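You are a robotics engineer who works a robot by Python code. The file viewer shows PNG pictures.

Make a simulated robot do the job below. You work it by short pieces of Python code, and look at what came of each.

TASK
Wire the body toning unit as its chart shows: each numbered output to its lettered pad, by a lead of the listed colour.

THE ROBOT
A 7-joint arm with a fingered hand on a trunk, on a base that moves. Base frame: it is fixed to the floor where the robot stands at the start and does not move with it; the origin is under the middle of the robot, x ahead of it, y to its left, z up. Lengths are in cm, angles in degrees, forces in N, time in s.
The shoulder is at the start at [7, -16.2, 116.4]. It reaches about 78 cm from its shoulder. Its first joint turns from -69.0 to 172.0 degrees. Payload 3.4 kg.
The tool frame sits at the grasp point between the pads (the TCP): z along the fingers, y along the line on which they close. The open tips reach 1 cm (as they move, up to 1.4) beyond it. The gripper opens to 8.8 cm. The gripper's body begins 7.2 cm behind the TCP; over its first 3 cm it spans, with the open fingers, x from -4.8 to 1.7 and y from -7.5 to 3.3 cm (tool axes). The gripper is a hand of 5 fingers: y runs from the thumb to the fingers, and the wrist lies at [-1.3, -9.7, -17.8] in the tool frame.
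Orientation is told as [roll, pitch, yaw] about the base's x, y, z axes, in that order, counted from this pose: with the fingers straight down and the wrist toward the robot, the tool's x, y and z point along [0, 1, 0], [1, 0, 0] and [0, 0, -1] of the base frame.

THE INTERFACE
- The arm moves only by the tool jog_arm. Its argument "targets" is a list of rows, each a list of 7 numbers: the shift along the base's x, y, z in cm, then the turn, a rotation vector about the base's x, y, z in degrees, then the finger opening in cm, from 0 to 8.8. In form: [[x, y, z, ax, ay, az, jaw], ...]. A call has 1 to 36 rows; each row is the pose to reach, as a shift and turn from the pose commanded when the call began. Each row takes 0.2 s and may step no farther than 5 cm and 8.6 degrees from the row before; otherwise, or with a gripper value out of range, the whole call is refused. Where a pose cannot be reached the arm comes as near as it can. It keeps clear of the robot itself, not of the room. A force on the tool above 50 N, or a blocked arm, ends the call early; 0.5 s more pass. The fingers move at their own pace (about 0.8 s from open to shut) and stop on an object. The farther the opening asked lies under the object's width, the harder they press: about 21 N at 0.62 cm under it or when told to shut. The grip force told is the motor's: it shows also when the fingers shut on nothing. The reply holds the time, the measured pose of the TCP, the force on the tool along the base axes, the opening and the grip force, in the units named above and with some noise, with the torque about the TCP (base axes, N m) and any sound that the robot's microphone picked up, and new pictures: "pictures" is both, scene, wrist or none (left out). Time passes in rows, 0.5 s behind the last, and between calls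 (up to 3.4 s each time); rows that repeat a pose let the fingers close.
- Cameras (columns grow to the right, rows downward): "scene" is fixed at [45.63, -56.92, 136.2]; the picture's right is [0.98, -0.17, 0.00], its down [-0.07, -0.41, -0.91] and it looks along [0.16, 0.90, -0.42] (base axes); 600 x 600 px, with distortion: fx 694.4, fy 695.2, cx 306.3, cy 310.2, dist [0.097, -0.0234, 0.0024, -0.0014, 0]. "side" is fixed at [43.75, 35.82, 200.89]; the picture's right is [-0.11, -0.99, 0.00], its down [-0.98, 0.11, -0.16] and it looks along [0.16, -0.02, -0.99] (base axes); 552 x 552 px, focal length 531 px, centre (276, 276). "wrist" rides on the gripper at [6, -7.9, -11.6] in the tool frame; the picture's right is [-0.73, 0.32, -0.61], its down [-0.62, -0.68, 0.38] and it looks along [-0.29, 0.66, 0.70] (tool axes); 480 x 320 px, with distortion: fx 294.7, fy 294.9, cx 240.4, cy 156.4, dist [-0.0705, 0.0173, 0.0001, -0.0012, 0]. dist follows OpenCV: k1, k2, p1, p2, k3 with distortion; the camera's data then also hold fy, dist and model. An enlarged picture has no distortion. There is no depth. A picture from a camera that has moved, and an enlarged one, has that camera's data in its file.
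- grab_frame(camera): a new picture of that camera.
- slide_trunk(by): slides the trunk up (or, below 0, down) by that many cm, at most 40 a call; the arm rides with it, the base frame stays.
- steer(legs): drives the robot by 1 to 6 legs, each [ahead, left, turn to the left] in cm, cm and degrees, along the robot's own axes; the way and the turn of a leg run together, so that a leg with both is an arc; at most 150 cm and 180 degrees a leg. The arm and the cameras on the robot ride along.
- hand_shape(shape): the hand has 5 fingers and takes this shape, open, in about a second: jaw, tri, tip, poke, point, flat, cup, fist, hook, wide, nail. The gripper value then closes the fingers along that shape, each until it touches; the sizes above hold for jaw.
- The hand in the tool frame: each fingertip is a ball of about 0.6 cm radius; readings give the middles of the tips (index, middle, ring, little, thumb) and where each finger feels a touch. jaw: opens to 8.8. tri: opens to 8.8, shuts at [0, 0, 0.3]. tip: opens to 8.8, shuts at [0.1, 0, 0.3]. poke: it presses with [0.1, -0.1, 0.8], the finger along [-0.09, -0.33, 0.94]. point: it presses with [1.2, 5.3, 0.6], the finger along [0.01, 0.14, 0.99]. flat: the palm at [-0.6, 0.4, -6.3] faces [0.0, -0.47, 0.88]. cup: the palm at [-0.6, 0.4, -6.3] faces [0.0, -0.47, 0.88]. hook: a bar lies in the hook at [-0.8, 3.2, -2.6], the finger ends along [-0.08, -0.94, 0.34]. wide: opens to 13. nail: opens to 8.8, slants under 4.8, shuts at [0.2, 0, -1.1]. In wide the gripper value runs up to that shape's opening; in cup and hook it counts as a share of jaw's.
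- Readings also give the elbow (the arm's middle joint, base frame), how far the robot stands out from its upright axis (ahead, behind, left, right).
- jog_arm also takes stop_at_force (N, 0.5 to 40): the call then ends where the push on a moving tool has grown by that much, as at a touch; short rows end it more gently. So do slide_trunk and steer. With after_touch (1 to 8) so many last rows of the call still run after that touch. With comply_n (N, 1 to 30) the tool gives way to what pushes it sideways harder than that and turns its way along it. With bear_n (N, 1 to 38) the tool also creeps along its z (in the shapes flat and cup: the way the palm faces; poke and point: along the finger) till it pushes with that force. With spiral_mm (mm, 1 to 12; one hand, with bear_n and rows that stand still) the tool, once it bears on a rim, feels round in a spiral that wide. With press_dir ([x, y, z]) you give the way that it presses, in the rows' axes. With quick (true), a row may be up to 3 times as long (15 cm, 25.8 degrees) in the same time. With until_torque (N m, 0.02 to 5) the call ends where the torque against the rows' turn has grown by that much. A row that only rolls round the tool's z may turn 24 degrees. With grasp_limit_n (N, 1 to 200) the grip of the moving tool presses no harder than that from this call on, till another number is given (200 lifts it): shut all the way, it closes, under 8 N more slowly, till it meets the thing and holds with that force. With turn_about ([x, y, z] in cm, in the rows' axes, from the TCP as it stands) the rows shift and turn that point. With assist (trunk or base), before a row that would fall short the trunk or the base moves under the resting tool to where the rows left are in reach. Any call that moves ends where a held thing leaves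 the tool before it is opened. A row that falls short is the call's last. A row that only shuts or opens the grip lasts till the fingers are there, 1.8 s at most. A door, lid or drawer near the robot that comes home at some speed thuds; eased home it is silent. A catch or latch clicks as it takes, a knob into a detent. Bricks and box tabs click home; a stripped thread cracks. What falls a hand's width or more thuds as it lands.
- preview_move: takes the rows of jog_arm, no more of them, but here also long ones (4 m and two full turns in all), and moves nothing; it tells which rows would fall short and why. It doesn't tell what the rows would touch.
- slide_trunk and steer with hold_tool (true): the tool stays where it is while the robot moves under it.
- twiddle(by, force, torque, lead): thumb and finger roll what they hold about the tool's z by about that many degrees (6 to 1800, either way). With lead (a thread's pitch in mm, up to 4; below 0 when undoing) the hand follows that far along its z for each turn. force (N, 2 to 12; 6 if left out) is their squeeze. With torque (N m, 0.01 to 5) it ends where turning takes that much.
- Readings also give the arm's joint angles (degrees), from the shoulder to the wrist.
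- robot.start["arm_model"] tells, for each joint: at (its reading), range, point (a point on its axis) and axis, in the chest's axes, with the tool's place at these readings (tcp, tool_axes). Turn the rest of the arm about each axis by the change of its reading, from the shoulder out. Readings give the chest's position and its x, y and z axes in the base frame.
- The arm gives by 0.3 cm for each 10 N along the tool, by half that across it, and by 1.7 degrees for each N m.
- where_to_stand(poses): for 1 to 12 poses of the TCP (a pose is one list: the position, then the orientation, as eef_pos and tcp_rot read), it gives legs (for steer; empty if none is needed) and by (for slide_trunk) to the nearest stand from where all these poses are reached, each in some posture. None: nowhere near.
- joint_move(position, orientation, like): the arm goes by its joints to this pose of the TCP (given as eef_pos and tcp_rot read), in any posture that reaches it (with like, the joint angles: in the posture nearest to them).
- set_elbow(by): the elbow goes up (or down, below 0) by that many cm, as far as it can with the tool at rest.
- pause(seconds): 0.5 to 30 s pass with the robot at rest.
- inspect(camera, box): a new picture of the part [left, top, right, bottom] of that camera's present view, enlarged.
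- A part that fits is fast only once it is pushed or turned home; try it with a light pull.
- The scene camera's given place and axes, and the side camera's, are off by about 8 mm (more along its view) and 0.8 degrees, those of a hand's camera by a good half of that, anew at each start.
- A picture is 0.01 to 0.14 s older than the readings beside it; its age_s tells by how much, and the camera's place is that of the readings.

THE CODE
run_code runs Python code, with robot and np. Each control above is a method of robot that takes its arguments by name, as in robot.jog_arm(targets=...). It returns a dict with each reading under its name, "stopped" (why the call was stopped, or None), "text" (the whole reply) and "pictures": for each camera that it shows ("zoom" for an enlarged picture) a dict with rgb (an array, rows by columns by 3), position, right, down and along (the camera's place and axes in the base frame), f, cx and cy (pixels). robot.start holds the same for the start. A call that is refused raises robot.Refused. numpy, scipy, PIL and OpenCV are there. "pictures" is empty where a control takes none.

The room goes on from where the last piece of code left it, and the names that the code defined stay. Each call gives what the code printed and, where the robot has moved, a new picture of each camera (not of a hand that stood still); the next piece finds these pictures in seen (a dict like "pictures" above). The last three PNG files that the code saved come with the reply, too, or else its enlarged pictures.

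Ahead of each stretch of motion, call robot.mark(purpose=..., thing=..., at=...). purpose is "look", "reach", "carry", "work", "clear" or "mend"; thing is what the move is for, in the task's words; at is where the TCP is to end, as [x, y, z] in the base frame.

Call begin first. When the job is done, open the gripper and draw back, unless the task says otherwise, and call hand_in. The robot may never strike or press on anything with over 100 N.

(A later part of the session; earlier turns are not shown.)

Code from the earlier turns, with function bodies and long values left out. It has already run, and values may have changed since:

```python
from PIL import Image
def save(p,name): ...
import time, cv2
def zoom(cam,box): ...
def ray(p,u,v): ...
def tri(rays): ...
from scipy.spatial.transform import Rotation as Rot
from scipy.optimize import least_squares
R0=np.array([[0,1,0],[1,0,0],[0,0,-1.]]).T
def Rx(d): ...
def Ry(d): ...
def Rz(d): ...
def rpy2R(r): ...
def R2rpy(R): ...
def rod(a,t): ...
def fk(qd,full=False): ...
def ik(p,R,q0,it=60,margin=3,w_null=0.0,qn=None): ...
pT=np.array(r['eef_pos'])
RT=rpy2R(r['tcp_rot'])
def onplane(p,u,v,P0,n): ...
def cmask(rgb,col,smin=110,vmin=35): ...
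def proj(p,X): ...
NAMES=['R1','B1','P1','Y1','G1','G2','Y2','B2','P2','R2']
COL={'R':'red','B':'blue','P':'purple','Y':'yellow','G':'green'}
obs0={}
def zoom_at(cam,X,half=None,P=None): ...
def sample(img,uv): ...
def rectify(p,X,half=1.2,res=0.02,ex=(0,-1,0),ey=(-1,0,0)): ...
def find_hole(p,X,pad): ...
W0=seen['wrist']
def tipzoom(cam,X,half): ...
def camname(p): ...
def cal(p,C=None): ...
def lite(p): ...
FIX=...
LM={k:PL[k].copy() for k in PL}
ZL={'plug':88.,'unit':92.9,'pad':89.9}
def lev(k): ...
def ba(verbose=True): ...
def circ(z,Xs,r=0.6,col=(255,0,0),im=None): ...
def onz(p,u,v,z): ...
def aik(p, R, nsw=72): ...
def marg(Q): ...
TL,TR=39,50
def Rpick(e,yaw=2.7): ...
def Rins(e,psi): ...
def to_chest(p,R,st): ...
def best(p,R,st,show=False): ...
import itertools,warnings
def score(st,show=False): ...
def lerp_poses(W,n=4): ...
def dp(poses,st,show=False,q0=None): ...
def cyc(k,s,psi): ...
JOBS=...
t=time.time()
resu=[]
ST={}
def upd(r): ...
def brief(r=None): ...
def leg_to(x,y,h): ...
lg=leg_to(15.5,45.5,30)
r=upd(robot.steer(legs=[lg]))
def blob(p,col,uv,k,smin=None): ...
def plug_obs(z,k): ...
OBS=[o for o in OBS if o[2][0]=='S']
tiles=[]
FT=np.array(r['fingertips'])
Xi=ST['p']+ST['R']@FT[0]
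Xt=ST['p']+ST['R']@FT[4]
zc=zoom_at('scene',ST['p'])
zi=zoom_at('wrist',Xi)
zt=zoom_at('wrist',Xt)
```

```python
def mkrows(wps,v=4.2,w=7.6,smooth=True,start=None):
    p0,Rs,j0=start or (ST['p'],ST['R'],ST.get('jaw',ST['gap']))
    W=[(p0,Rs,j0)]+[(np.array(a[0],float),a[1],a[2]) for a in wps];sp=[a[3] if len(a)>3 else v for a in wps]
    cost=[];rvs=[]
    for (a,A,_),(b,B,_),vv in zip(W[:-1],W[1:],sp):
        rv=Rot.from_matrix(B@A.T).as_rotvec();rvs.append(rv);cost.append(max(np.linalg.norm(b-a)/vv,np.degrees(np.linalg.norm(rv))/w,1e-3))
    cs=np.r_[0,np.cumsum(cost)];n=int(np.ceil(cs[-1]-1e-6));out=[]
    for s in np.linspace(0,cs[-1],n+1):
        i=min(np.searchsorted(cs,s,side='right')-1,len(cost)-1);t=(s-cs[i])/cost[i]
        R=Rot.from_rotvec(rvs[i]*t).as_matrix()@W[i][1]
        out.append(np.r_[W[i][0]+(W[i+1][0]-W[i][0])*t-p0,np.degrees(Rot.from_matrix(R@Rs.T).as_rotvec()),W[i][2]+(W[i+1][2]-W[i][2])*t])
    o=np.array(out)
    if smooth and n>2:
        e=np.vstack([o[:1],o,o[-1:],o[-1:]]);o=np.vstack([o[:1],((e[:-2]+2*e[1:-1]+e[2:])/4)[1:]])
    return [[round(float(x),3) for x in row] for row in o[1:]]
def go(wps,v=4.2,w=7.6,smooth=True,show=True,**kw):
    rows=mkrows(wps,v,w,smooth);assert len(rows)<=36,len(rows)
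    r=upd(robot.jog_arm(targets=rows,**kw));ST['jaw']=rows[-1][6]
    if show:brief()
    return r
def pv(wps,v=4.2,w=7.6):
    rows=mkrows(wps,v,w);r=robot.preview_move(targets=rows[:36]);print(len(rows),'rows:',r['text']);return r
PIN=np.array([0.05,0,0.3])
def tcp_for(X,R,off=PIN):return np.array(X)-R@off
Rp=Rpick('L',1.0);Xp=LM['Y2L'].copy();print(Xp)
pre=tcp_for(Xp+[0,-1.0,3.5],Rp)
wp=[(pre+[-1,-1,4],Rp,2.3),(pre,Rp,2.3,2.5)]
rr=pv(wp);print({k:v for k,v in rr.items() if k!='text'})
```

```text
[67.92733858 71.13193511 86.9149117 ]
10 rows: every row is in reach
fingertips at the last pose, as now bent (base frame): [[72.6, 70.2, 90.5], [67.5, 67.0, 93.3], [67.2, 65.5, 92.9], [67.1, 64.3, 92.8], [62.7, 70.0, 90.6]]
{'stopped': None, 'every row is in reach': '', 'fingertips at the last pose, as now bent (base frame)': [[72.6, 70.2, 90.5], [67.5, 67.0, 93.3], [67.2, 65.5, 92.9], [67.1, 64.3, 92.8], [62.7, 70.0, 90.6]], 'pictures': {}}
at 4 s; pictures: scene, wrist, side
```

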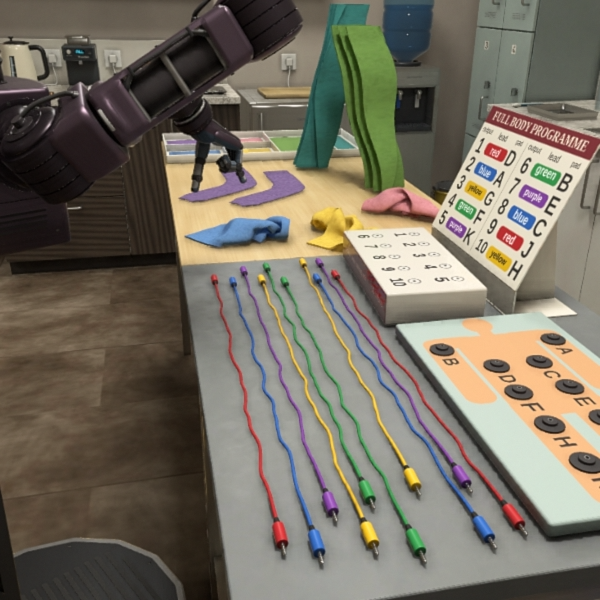

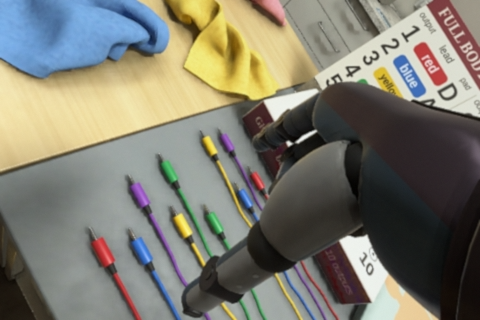

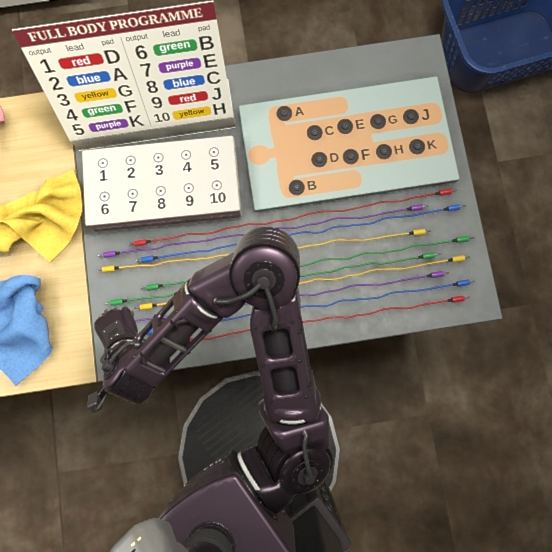

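```python
robot.mark(purpose='reach',thing='yellow lead, plug for output 3',at=tcp_for(Xp,Rp).round(1).tolist())
r=go(wp)
print(pre.round(2),R2rpy(Rp).round(1))
def tips():
    F=np.array(ST['r']['fingertips']);return ST['p']+ST['R']@F[0],ST['p']+ST['R']@F[4]
def grab(cam):
    p=robot.grab_frame(camera=cam)['pictures'][cam];return p
def views(X,name='a.png',halfw=80,draw=None,half=None):
    out={};ims=[]
    for cam in ('wrist','scene','side'):
        P=grab(cam);z=zoom_at(cam,X,halfw if cam=='wrist' else half,P=cal(P));out[cam]=z
        im=np.ascontiguousarray(z['rgb'].copy())
        if draw:im=draw(z,im)
        if cam=='wrist':im=cv2.resize(im,(900,600),interpolation=cv2.INTER_CUBIC)
        elif cam=='side':im=cv2.resize(im,(600,600),interpolation=cv2.INTER_CUBIC)
        ims.append(im)
    if name:Image.fromarray(np.hstack(ims)).save(name)
    return out
def dtips(z,im):
    a,b=tips();circ(z,[a],0.57,im=im);circ(z,[b],0.68,im=im);return im
V=views(ST['p']+[0,0,-1.5],draw=dtips)
```

```text
t 7.1 pos [67.89, 70.05, 90.64] rot [39.0, 0.2, 1.2] F [0.2, 0.3, 0.4] T [0.02, 0.01, 0.02] gap 2.24 grip 0.1 stop None
   tips [0.01, 1.61, 0.46] [-0.01, -1.79, 0.17] q [88.0, 38.3, -114.0, 107.8, 21.7, -53.7, 145.9] elbow [60.68, 33.52, 114.36] base [15.6, 46.05, 30.3] chest 116.72
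   >> joints allow a turn about the tool's z of: [140.0, -360.0]
[67.93 69.9  90.62] [39.  0.  1.]
at 7 s; pictures: scene, wrist, side
```

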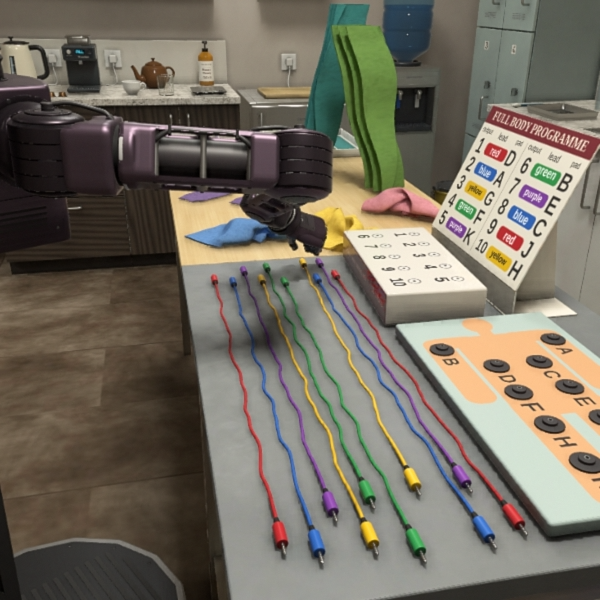

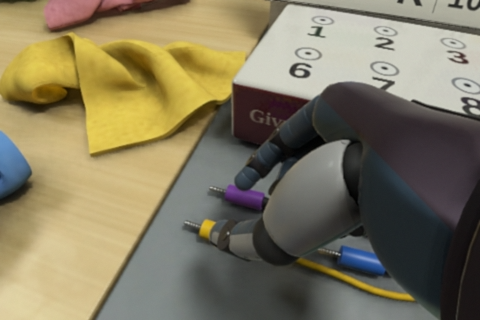

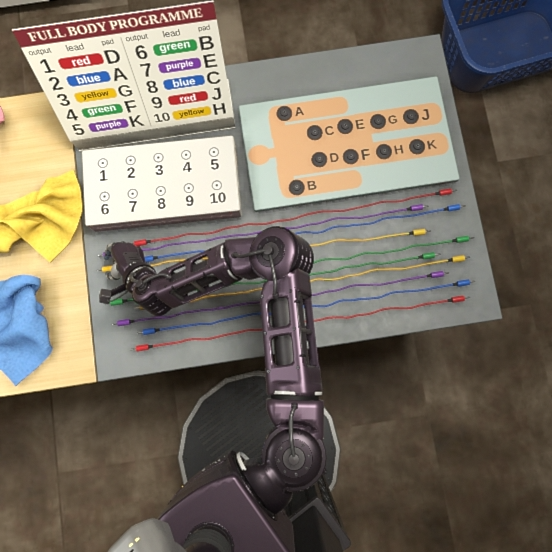

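View /workdir/runs/start0/a.png

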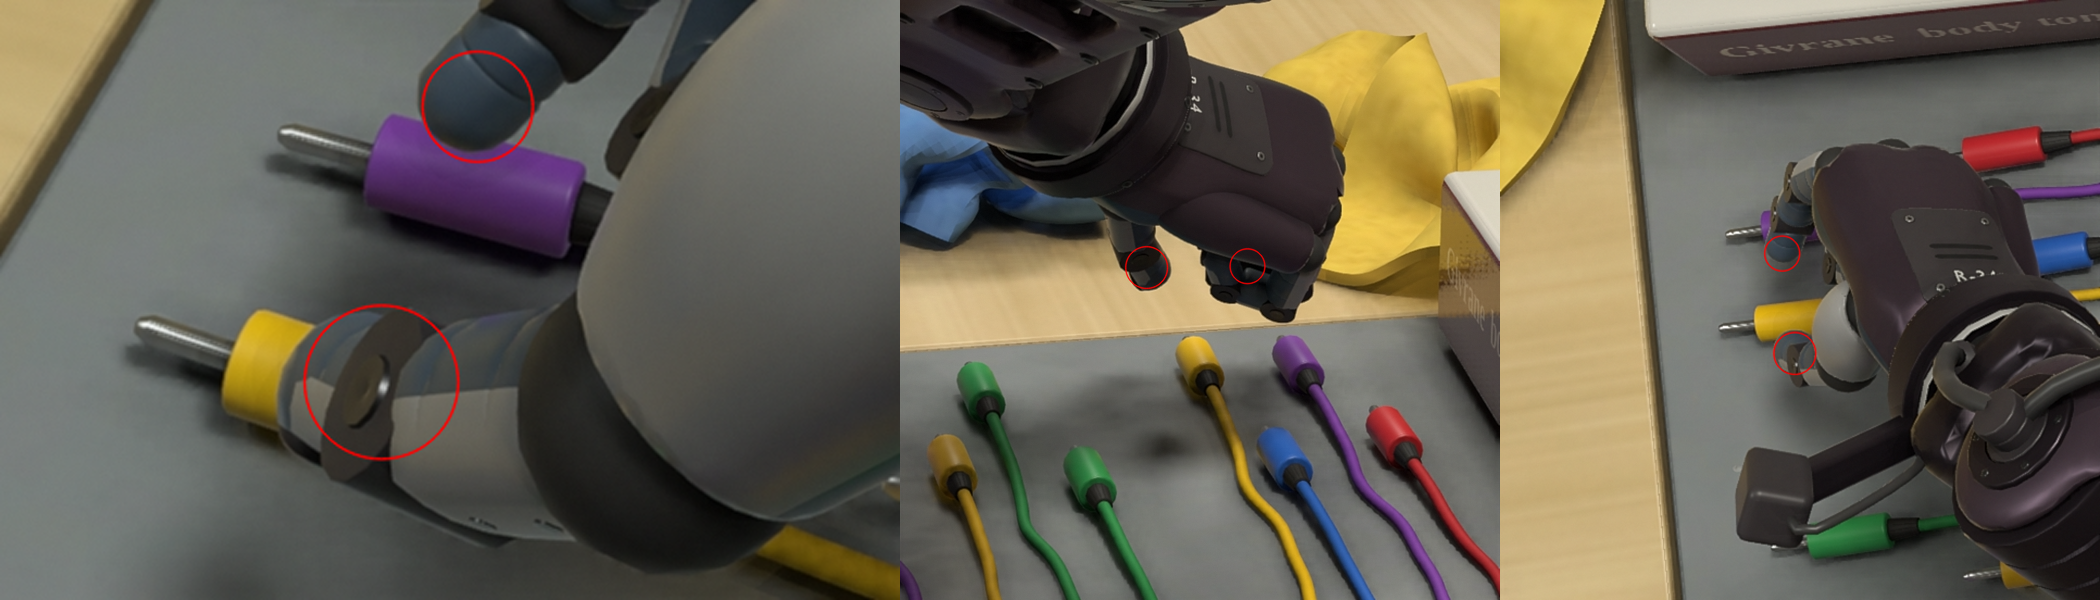

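```python
def add_sockets(keys,minsc=0.8):
    tiles=[];P=cal(grab('wrist'))
    for k in keys:
        X=LM['S'+k];u=proj(P,X)
        if not(8<u[0]<472 and 8<u[1]<312) or (X-P['position'])@P['along']<3:continue
        z=zoom_at('wrist',X,P=P);uv,s,im=find_hole(cal(z),X,k.isalpha());tiles.append(im)
        e=(proj(cal(z),X)-uv)*((X-P['position'])@P['along'])/z['f'];print(k,round(float(s),2),e.round(2),end='; ')
        if s>minsc:OBS.append((lite(z),uv,'S'+k,0.03))
    print();return tiles
tiles=add_sockets(['1','2','3','6','7','8'])
z=V['wrist'];a,b=tips()
FIX=[o for o in FIX if o[0]['_cam']!='wrist']
FIX.append((lite(z),np.array([475,96.])/1.875,a,0.08));FIX.append((lite(z),np.array([355,386.])/1.875,b,0.15))
ba();print(LM['Y2L'].round(2),LM['P2L'].round(2),LM['S3'].round(2))
def cylpts(C,a,s0,s1,r,n=24):
    a=np.array(a)/np.linalg.norm(a);u=np.cross(a,[0.3,0.5,0.8]);u/=np.linalg.norm(u);v=np.cross(a,u);t=np.arange(n)*2*np.pi/n
    ring=np.cos(t)[:,None]*u+np.sin(t)[:,None]*v
    return np.vstack([C+a*s0+ring*r,C+a*s1+ring*r])
HL,PR,PINL=1.33,0.6,1.22
def dplug(z,im,C,a,col=(0,255,255)):
    p=cal(z)
    for P in (cylpts(C,a,-HL,HL,PR),np.vstack([cylpts(C,a,HL,HL+PINL-0.2,0.19),C+a*(HL+PINL)])):
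        h=cv2.convexHull((proj(p,P)*16).astype(np.int32));cv2.polylines(im,[h],True,col,1,cv2.LINE_AA,4)
    return im
def views(X,name='a.png',halfw=80,draw=None,half=None,V=None):
    out={};ims=[]
    for cam in ('wrist','scene','side'):
        if V is None:
            P=grab(cam);z=zoom_at(cam,X,halfw if cam=='wrist' else half,P=cal(P))
        else:z=V[cam]
        out[cam]=z;im=np.ascontiguousarray(z['rgb'].copy())
        if draw:im=draw(z,im)
        if cam=='wrist':im=cv2.resize(im,(600,400),interpolation=cv2.INTER_CUBIC)
        else:im=cv2.getRectSubPix(im,(400,400),tuple(float(x) for x in np.clip(proj(cal(z),X),200,im.shape[0]-200)))
        ims.append(im)
    if name:Image.fromarray(np.hstack(ims)).save(name)
    return out
ay=lambda d:np.array([np.cos(np.radians(d)),np.sin(np.radians(d)),0])
_=views(LM['Y2L'],V=V,draw=lambda z,im:dplug(z,dplug(z,dtips(z,im),LM['Y2L'],ay(91.4)),LM['P2L'],ay(93.2)))
Image.fromarray(np.hstack(tiles)).save('b.png')
```

```text
1 0.86 [ 0.2  -0.03]; 2 0.87 [ 0.16 -0.02]; 3 0.85 [ 0.11 -0.01]; 6 0.9 [ 0.22 -0.07]; 7 0.89 [ 0.19 -0.06]; 8 0.42 [ 0.14 -0.05]; 
scene [-0.22  0.45  0.36  0.08  0.36 -0.44]
side [-0.05 -0.33  0.03 -0.08 -0.53  0.35]
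wrist [ 0.13  0.29 -0.46 -0.01 -0.32  0.46]
{'plug': 86.99, 'unit': 92.31, 'pad': 89.22} sd z [0.07 0.08 0.07] sd xy [0.07 0.06] cost 38.5
   scene fix [-0.09 -0.07]
   scene fix [0.02 0.11]
   side fix [ 0.17 -0.14]
   wrist fix [-0.08  0.16]
   wrist fix [ 0.13 -0.01]
[67.85 71.2  86.99] [71.1  70.8  86.99] [89.84 57.26 92.31]
at 7 s; pictures: a.png, b.png
```

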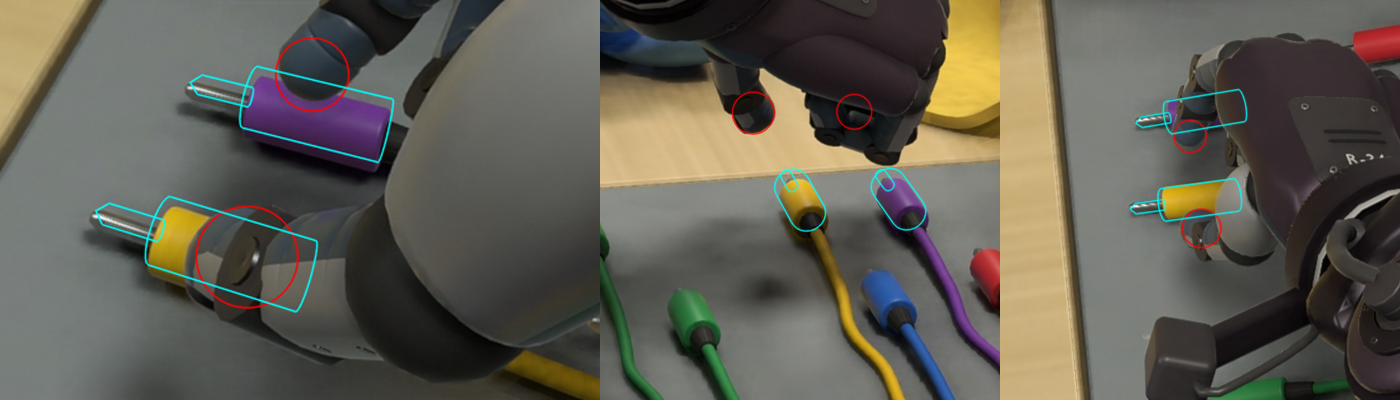

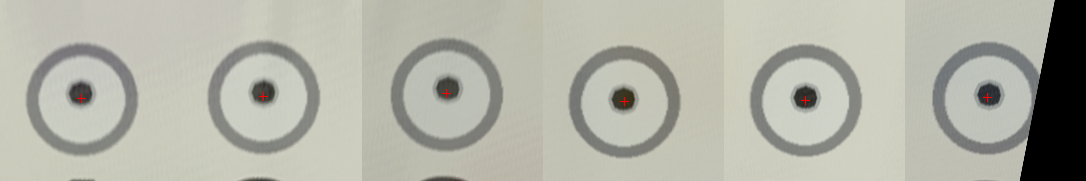

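```python
SMIN={'purple':70,'green':70,'yellow':120,'red':110,'blue':120}
def outline(p,C,a):
    h=cv2.convexHull(proj(p,cylpts(C,a,-HL,HL,PR,32)).astype(np.float32)).reshape(-1,2).astype(float)
    if np.sum(h[:,0]*np.roll(h[:,1],-1)-h[:,1]*np.roll(h[:,0],-1))<0:h=h[::-1]
    e=np.roll(h,-1,0)-h;L=np.linalg.norm(e,axis=1);ok=L>1e-6;h,e,L=h[ok],e[ok],L[ok]
    return h,e,L,np.stack([e[:,1],-e[:,0]],1)/L[:,None]
def edgepts(p,m,C,a,rng,N=110,occ=()):
    h,e,L,n=outline(p,C,a);cs=np.r_[0,np.cumsum(L)];s=(np.arange(N)+.5)/N*cs[-1];i=np.searchsorted(cs,s)-1
    P=h[i]+e[i]*((s-cs[i])/L[i])[:,None];n=n[i];sc=p['f']/((C-p['position'])@p['along'])
    t=np.arange(-rng*sc,rng*sc,0.5);G=(P[:,None]+t[None,:,None]*n[:,None]).astype(np.float32)
    v=cv2.remap(m,G[...,0],G[...,1],cv2.INTER_LINEAR);out=[]
    for j in range(N):
        k=np.nonzero((v[j,:-1]>=.5)&(v[j,1:]<.5))[0]
        if len(k)==0:continue
        k=k[np.argmin(np.abs(t[k]))];q=P[j]+n[j]*(t[k]+.5*(v[j,k]-.5)/(v[j,k]-v[j,k+1]))
        if 2<q[0]<m.shape[1]-3 and 2<q[1]<m.shape[0]-3 and not any(np.linalg.norm(q-u)<rr for u,rr in occ):out.append(q)
    return np.array(out).reshape(-1,2),sc
def softmask(z,col):
    m=cmask(z['rgb'],col,SMIN[col],30);m=cv2.morphologyEx(m,cv2.MORPH_CLOSE,np.ones((3,3),np.uint8))
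    return cv2.GaussianBlur(m.astype(np.float32),(0,0),0.9)
def fitplug(Z,col,C,a,zfix=None,rngs=(0.6,0.4,0.25,0.15,0.1),prior=(1.0,30),verbose=True,occ3=()):
    C0=C=np.array(C,float);a0=a=np.array(a,float)/np.linalg.norm(a);Ps=[cal(z) for z in Z];Ms=[softmask(z,col) for z in Z]
    occs=[[(proj(p,X),rr*p['f']/((X-p['position'])@p['along'])) for X,rr in occ3 if np.linalg.norm(X-p['position'])<np.linalg.norm(C-p['position'])+0.3] for p in Ps]
    for rng in rngs:
        E=[edgepts(p,m,C,a,rng,occ=o) for p,m,o in zip(Ps,Ms,occs)]
        u=np.cross(a,[0.3,0.5,0.8]);u/=np.linalg.norm(u);v=np.cross(a,u)
        def un(x):
            b=a+x[3]*u+x[4]*v;return C+x[:3],b/np.linalg.norm(b)
        def res(x):
            c,b=un(x);o=[]
            for p,(q,sc) in zip(Ps,E):
                if len(q)==0:continue
                h,e,L,n=outline(p,c,b);d=((q[:,None]-h[None])*n[None]).sum(2).max(1)/sc
                s=rng/5;o.append(np.where(d<0,-np.sqrt(np.log1p((d/s)**2)),np.sqrt(2*(np.sqrt(1+(d/s)**2)-1))))
            o+=[(c-C0)/prior[0],(b-a0)/np.radians(prior[1])]
            if zfix is not None:o.append(np.array([(c[2]-zfix)/0.003,b[2]/0.002]))
            return np.concatenate(o)
        s=least_squares(res,np.zeros(5),x_scale=[.1,.1,.1,.05,.05],diff_step=None,jac=lambda x:np.stack([(res(x+d)-res(x-d))/4e-3 for d in np.eye(5)*2e-3],1),max_nfev=15)
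        C,a=un(s.x)
    if verbose:print('fit',col,C.round(2),a.round(3),'pts',[len(q) for q,_ in E],'cost/pt',round(2*s.cost/max(1,sum(len(q) for q,_ in E)),2))
    return C,a
Cw,aw=fitplug([V['wrist']],'purple',LM['P2L'],ay(93),zfix=ZL['plug'])
OBS.append((lite(V['wrist']),proj(cal(V['wrist']),Cw),'P2L',0.02))
Cw2,aw2=fitplug([V['wrist']],'yellow',LM['Y2L']+Cw-LM['P2L'],ay(91.4),zfix=ZL['plug'],rngs=(0.2,0.15,0.1),prior=(0.1,0.3))
OBS.append((lite(V['wrist']),proj(cal(V['wrist']),Cw2),'Y2L',0.03))
Vs=V
_=views(LM['Y2L'],V=V,draw=lambda z,im:dplug(z,dplug(z,dtips(z,im),Cw2,aw2),Cw,aw),name='b.png')
ba();print(LM['Y2L'].round(2),LM['P2L'].round(2),LM['S3'].round(2))
_=views(LM['Y2L'],V=V,draw=lambda z,im:dplug(z,dplug(z,dtips(z,im),LM['Y2L'],ay(91.4)),LM['P2L'],ay(93.2)))
```

```text
fit purple [70.9  70.67 86.99] [-0.038  0.999 -0.   ] pts [81] cost/pt 0.34
fit yellow [67.7  71.09 86.99] [-0.021  1.     0.   ] pts [35] cost/pt 0.77
scene [-0.22  0.48  0.43  0.08  0.32 -0.46]
side [-0.11 -0.2   0.08 -0.05 -0.54  0.31]
wrist [ 0.04  0.31 -0.39  0.05 -0.37  0.55]
{'plug': 86.93, 'unit': 92.25, 'pad': 89.16} sd z [0.07 0.07 0.07] sd xy [0.07 0.05] cost 52.9
   scene fix [-0.07 -0.09]
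   scene fix [0.05 0.09]
   side fix [ 0.25 -0.18]
   wrist fix [0.03 0.15]
   wrist fix [ 0.24 -0.  ]
[67.75 71.26 86.93] [70.97 70.84 86.93] [89.78 57.37 92.25]
at 7 s; pictures: b.png, a.png
```

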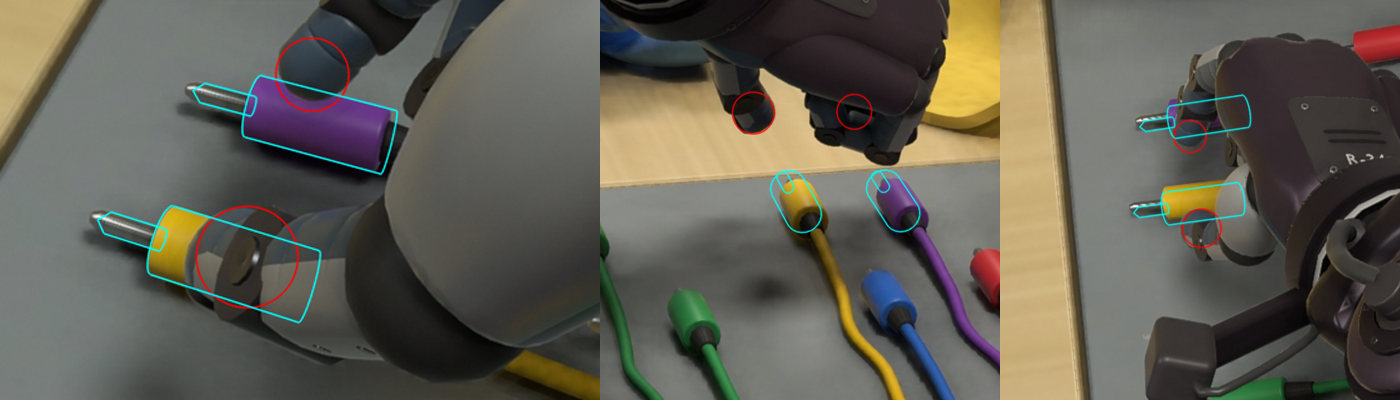

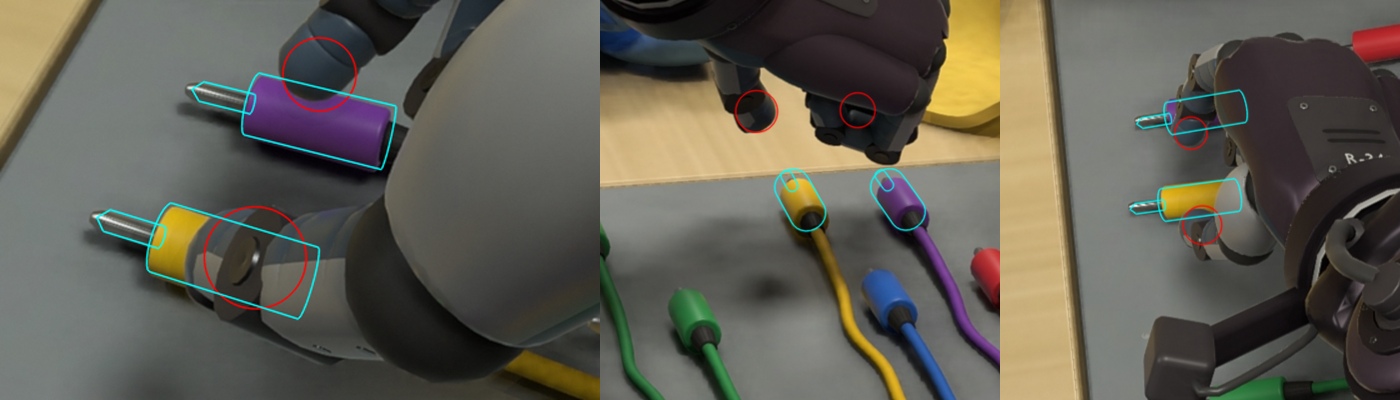

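```python
HL,PINL=1.29,1.33
Xp=np.array([67.8,71.2,86.93])
Rp=Rz(1.3)@Ry(-2)@Rx(TL)@R0
PIN=np.array([0,-0.05,0.32])
tg=tcp_for(Xp+[0,0,0.1],Rp);print(tg)
rows=mkrows([(tg+[0,0,0.55],Rp,2.2,0.8),(tg+[0,0,-0.5],Rp,2.2,0.1)],smooth=False)
r=upd(robot.jog_arm(targets=rows,stop_at_force=2.0));ST['jaw']=2.2;brief()
a,b=tips();print(a.round(2),b.round(2))
V=views(Xp,draw=lambda z,im:dplug(z,dtips(z,im),Xp,ay(91.4)))
```

```text
[67.79812821 70.9722455  87.23155491]
t 11.0 pos [67.65, 71.11, 87.07] rot [38.8, -2.0, 1.2] F [-0.3, -0.8, 1.2] T [-0.01, 0.04, -0.03] gap 2.15 grip 0.0 stop stopped in row 15: the force on the tool changed by as much as was asked; the commanded pose now lies on the row's line, as far along as the tool got
   tips [0.01, 1.61, 0.46] [-0.01, -1.79, 0.17] q [81.3, 35.5, -112.9, 103.5, 14.0, -54.5, 148.3] elbow [60.38, 35.55, 111.41] base [15.6, 46.05, 30.3] chest 116.72
   >> touch: [-, -, -, -, [-0.53, -1.81, 0.88]]
   >> joints allow a turn about the tool's z of: [90.0, -60.0]
   >> stopped in row 15: the force on the tool changed by as much as was asked; the commanded pose now lies on the row's line, as far along as the tool got
[69.26 71.44 86.77] [65.86 71.17 86.87]
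at 11 s; pictures: scene, wrist, side, a.png
```

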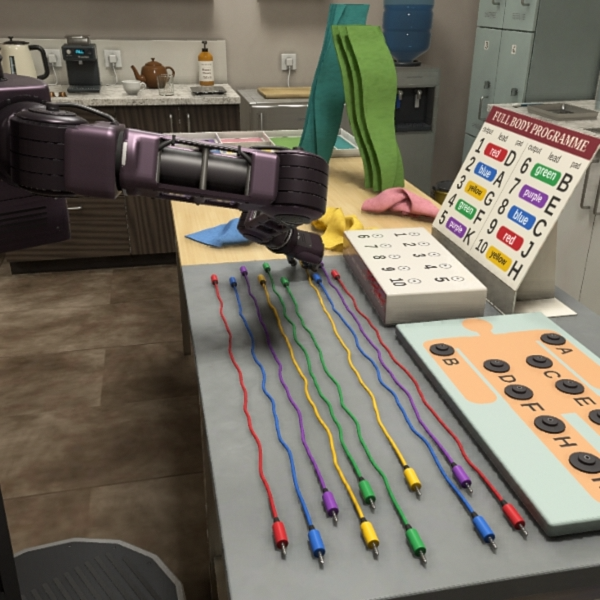

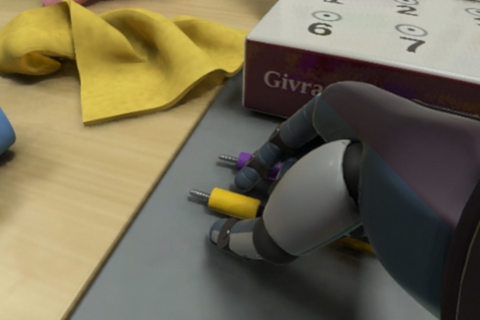

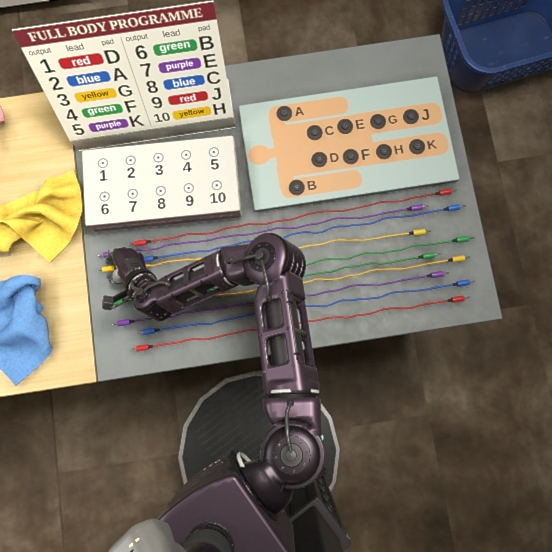

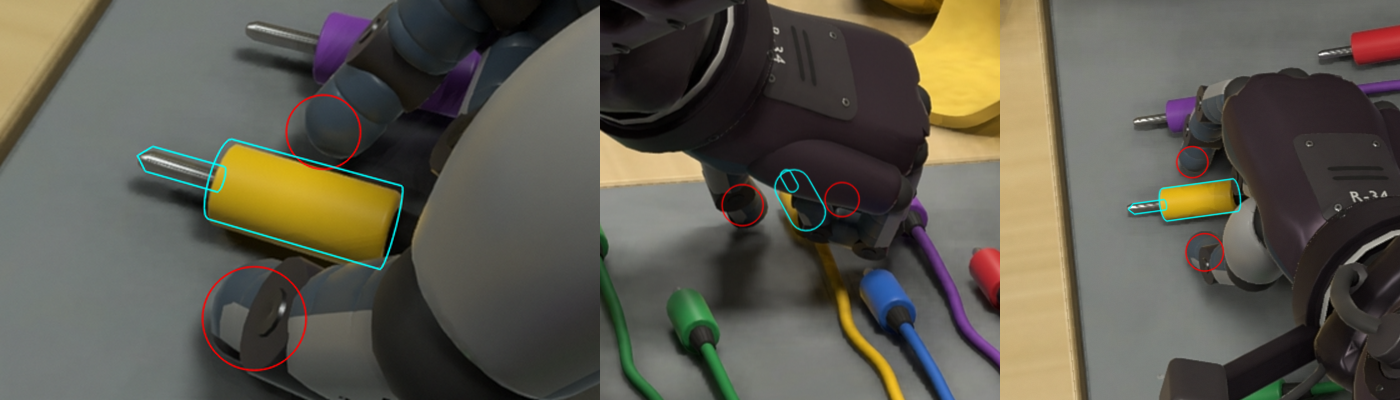

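```python
for i in range(5):
    g=robot.grab_frame(camera='wrist');P=g['pictures']['wrist']
    print({k:v for k,v in g.items() if k in('eef_pos','tcp_rot','time')},P['position'],P['along'],(ST['R'].T@(P['position']-ST['p'])).round(2))
print(V['wrist']['position'],Vs['wrist']['position'])
print(g['text'])
C1,a1=fitplug([V['wrist'],V['side']],'yellow',Xp,ay(91.4))
z=zoom_at('scene',ST['p'],half=30);Image.fromarray(np.clip((z['rgb']/255.)**0.6*255,0,255).astype(np.uint8)).save('b.png')
```

```text
{} [59.43 68.11 99.58] [ 0.6782  0.224  -0.7   ] [  5.81  -7.84 -11.74]
{} [59.43 68.11 99.58] [ 0.6782  0.224  -0.7   ] [  5.81  -7.84 -11.74]
{} [59.43 68.11 99.58] [ 0.6782  0.224  -0.7   ] [  5.81  -7.84 -11.74]
{} [59.43 68.11 99.58] [ 0.6782  0.224  -0.7   ] [  5.81  -7.84 -11.74]
{} [59.43 68.11 99.58] [ 0.6782  0.224  -0.7   ] [  5.81  -7.84 -11.74]
[59.43 68.11 99.58] [ 59.9   67.34 103.57]
taken
fit yellow [67.83 71.25 86.79] [-0.008  1.    -0.015] pts [104, 89] cost/pt 1.48
at 11 s; pictures: b.png
```

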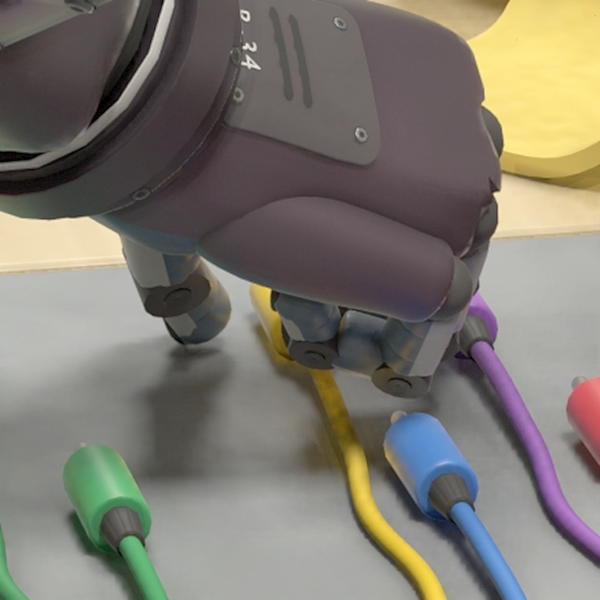

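```python
A0=np.stack([W0['right'],W0['down'],W0['along']],1);CT=RT.T@A0;cT=RT.T@(W0['position']-pT)
Ws=robot.start['pictures']['wrist'];A1=np.stack([Ws['right'],Ws['down'],Ws['along']],1);Rs=rpy2R(robot.start['tcp_rot'])
print(Rs.T@(Ws['position']-np.array(robot.start['eef_pos'])),np.degrees(Rot.from_matrix(Rs.T@A1@CT.T).as_rotvec()))
def tool_from_cam(P):
    A=np.stack([P['right'],P['down'],P['along']],1);R=Rot.from_matrix(A@CT.T).as_matrix();return np.array(P['position'])-R@cT,R
for P in (zi,Vs['wrist'],V['wrist']):
    p,R=tool_from_cam(P);print(p.round(2),R2rpy(R).round(2))
print('readings: [51.77,63.86,105.09] [0.2,0.1,30.3]; [67.89,70.05,90.64] [39.0,0.2,1.2]; [67.65,71.11,87.07] [38.8,-2.0,1.2]')
```

```text
[  5.97651694  -7.75069425 -11.59649016] [-0.03638367  0.04218217 -0.01390815]
[ 51.76  63.66 105.25] [ 2.000e-01 -3.000e-02  3.037e+01]
[67.58 70.11 90.79] [3.883e+01 1.000e-02 1.160e+00]
[67.58 70.88 87.09] [38.77 -2.12  1.18]
readings: [51.77,63.86,105.09] [0.2,0.1,30.3]; [67.89,70.05,90.64] [39.0,0.2,1.2]; [67.65,71.11,87.07] [38.8,-2.0,1.2]
at 11 s; pictures: none, as the robot has not moved
```

```python
r=upd(robot.jog_arm(targets=[[0.15,0,0.06,0,0,0,1.6],[0.15,0,0.06,0,0,0,0.4],[0.15,0,0.06,0,0,0,0.4]]));ST['jaw']=0.4;brief()
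V=views(Xp,draw=lambda z,im:dplug(z,dtips(z,im),Xp,ay(91.4)))
```

```text
t 12.2 pos [67.8, 71.09, 87.33] rot [39.0, -2.1, 1.2] F [2.5, -0.4, 5.7] T [0.03, -0.03, 0.01] gap 0.94 grip 20.7 stop None
   tips [0.18, 0.55, 0.24] [0.19, -0.52, 0.08] q [81.5, 35.6, -112.8, 103.4, 14.2, -54.4, 148.0] elbow [60.04, 35.3, 111.64] base [15.6, 46.05, 30.3] chest 116.72
   >> mean force: [0.81, 0.31, 3.8]
   >> touch: [[-0.13, 0.5, 0.5], -, -, -, [-0.11, -0.28, 0.46]]
   >> joints allow a turn about the tool's z of: [90.0, -60.0]
at 12 s; pictures: scene, wrist, side, a.png
```

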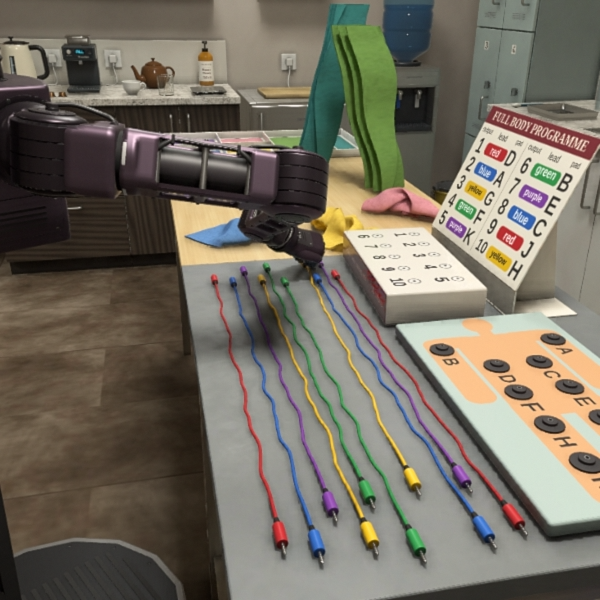

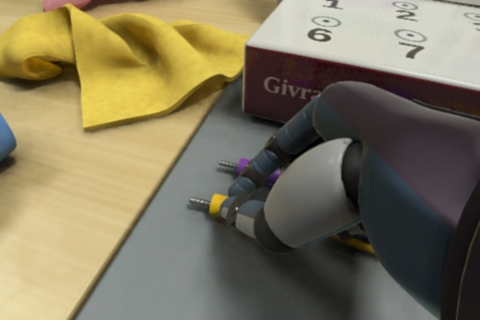

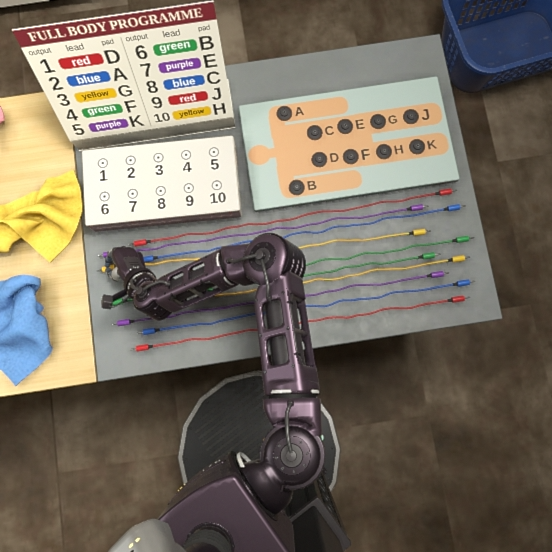

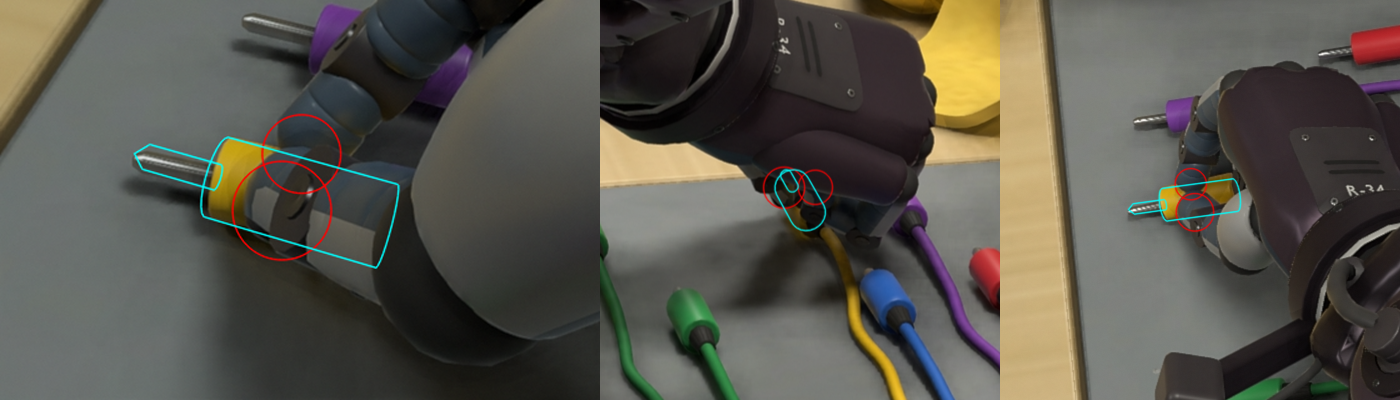

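```python
def br(im,g=0.65):return np.clip((np.asarray(im)/255.)**g*255,0,255).astype(np.uint8)
z=zoom_at('wrist',Xp,half=40);Image.fromarray(br(z['rgb'])).resize((960,640),Image.BICUBIC).save('a.png')
z=zoom_at('side',Xp,half=20);Image.fromarray(br(z['rgb'])).save('b.png')
z=zoom_at('scene',Xp,half=22);Image.fromarray(br(z['rgb'],0.5)).save('c.png')
```

```text
at 12 s; pictures: a.png, b.png, c.png
```

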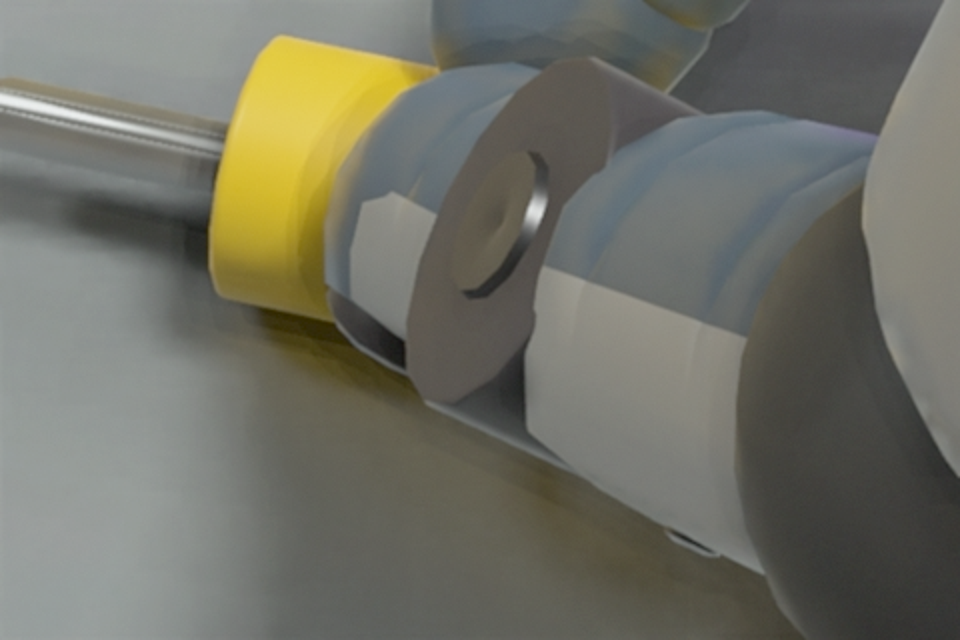

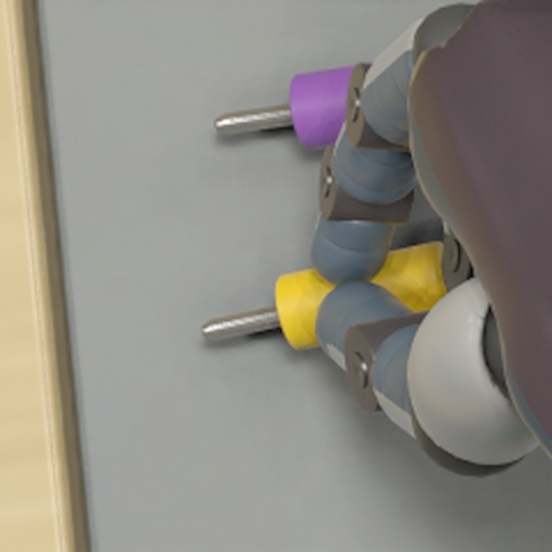

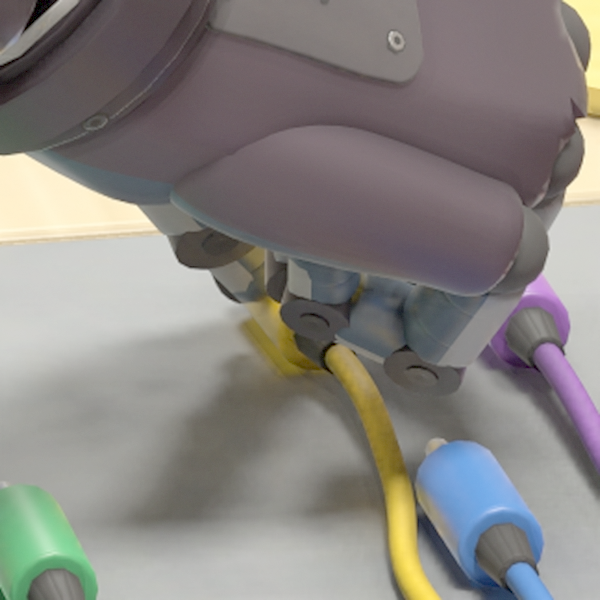

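```python
robot.mark(purpose='mend',thing='yellow lead, plug for output 3',at=[67.8,71.1,87.0])
rows=[[0,0,0.1,0,0,0,2.1],[0,0,0.1,0,0,0,2.1]]+[[0,0,-0.07*i,0,0,0,2.1] for i in range(0,9)]
r=upd(robot.jog_arm(targets=rows[:2]));brief()
r=upd(robot.jog_arm(targets=[[0,0,-0.08*i,0,0,0,2.1] for i in range(1,10)],stop_at_force=4.0));ST['jaw']=2.1;brief()
V=views(Xp,draw=lambda z,im:dplug(z,dtips(z,im),Xp,ay(91.4)))
C1,a1=fitplug([V['wrist'],V['side']],'yellow',Xp,ay(93))
print([t.round(2) for t in tips()],tool_from_cam(V['wrist'])[0].round(2))
z=zoom_at('scene',Xp,half=22);Image.fromarray(br(z['rgb'],0.5)).save('c.png')
```

```text
t 13.2 pos [67.67, 71.0, 87.24] rot [39.0, -2.0, 1.1] F [0.1, -0.2, 0.3] T [0.0, 0.02, 0.01] gap 2.17 grip 0.1 stop None
   tips [0.15, 1.15, 0.18] [0.23, -1.14, -0.02] q [81.4, 35.6, -112.8, 103.5, 14.2, -54.5, 148.1] elbow [60.21, 35.21, 112.03] base [15.6, 46.05, 30.3] chest 116.71
   >> touch: [[-0.07, 0.86, 0.39], -, -, -, -]
   >> joints allow a turn about the tool's z of: [90.0, -60.0]
t 15.2 pos [67.91, 70.74, 87.11] rot [39.0, -1.9, 1.1] F [1.3, -0.9, 2.5] T [0.02, 0.04, 0.02] gap 2.05 grip 0.1 stop stopped in row 7: the force on the tool changed by as much as was asked; the commanded pose now lies on the row's line, as far along as the tool got
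   tips [-0.01, 1.6, 0.35] [0.05, -1.6, 0.3] q [81.0, 35.7, -112.5, 103.0, 14.0, -54.0, 147.9] elbow [60.23, 35.12, 111.69] base [15.6, 46.05, 30.3] chest 116.72
   >> touch: [-, -, -, -, [-0.4, -1.75, 1.0]]
   >> joints allow a turn about the tool's z of: [90.0, -60.0]
   >> stopped in row 7: the force on the tool changed by as much as was asked; the commanded pose now lies on the row's line, as far along as the tool got
fit yellow [67.83 71.14 87.14] [-0.031  0.999 -0.041] pts [78, 92] cost/pt 1.36
[array([69.51, 70.98, 86.88]), array([66.31, 70.94, 86.86])] [67.95 70.83 87.14]
at 15 s; pictures: scene, wrist, side, a.png, c.png
```

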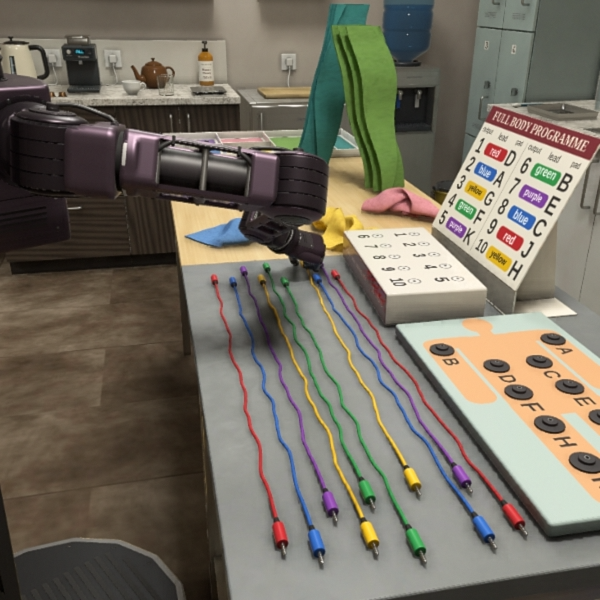

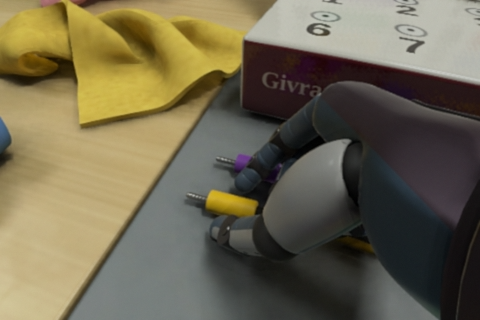

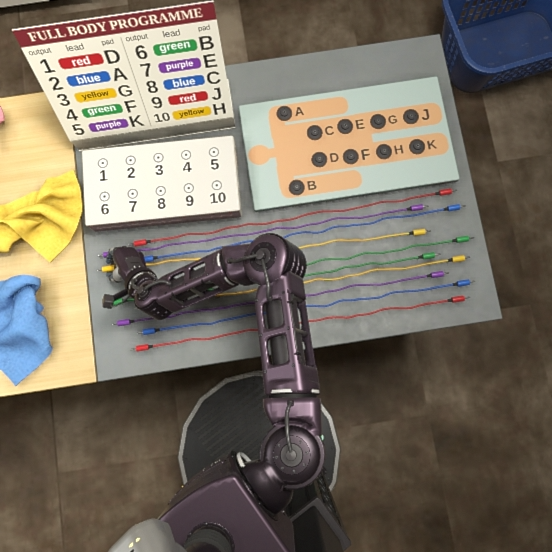

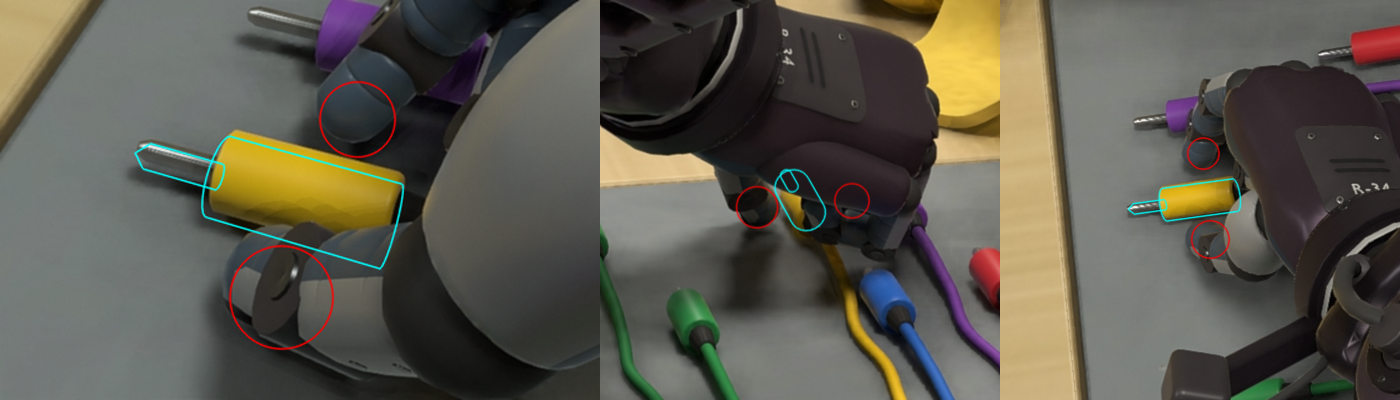

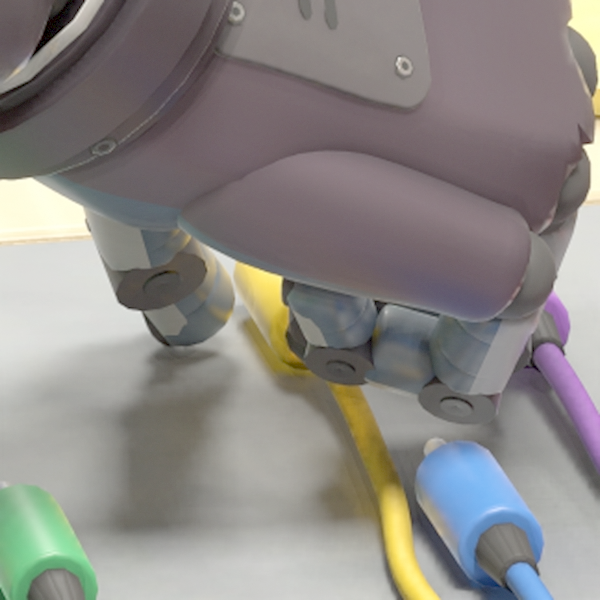

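```python
r=upd(robot.jog_arm(targets=[[0,0,0,0,0,0,0]]*3,grasp_limit_n=6));ST['jaw']=0;brief()
V=views(Xp,draw=lambda z,im:dplug(z,dtips(z,im),Xp,ay(91.4)))
z=zoom_at('side',Xp,half=20);Image.fromarray(br(z['rgb'])).save('b.png')
z=zoom_at('scene',Xp,half=22);Image.fromarray(br(z['rgb'],0.5)).save('c.png')
```

```text
t 17.1 pos [67.81, 70.97, 86.97] rot [39.0, -2.0, 1.2] F [-0.4, -0.5, 1.9] T [0.01, 0.02, -0.01] gap 0.74 grip 6.1 stop None
   tips [0.14, 0.9, 0.35] [0.11, -1.27, 0.32] q [80.9, 35.7, -112.6, 103.1, 14.0, -54.0, 147.9] elbow [59.98, 35.26, 111.57] base [15.6, 46.05, 30.3] chest 116.72
   >> mean force: [-0.42, -0.23, 2.66]
   >> touch: [[0.08, 0.51, 0.3], -, -, -, [0.0, -0.92, 0.44]]
   >> joints allow a turn about the tool's z of: [90.0, -60.0]
at 17 s; pictures: scene, wrist, side, a.png, b.png, c.png
```

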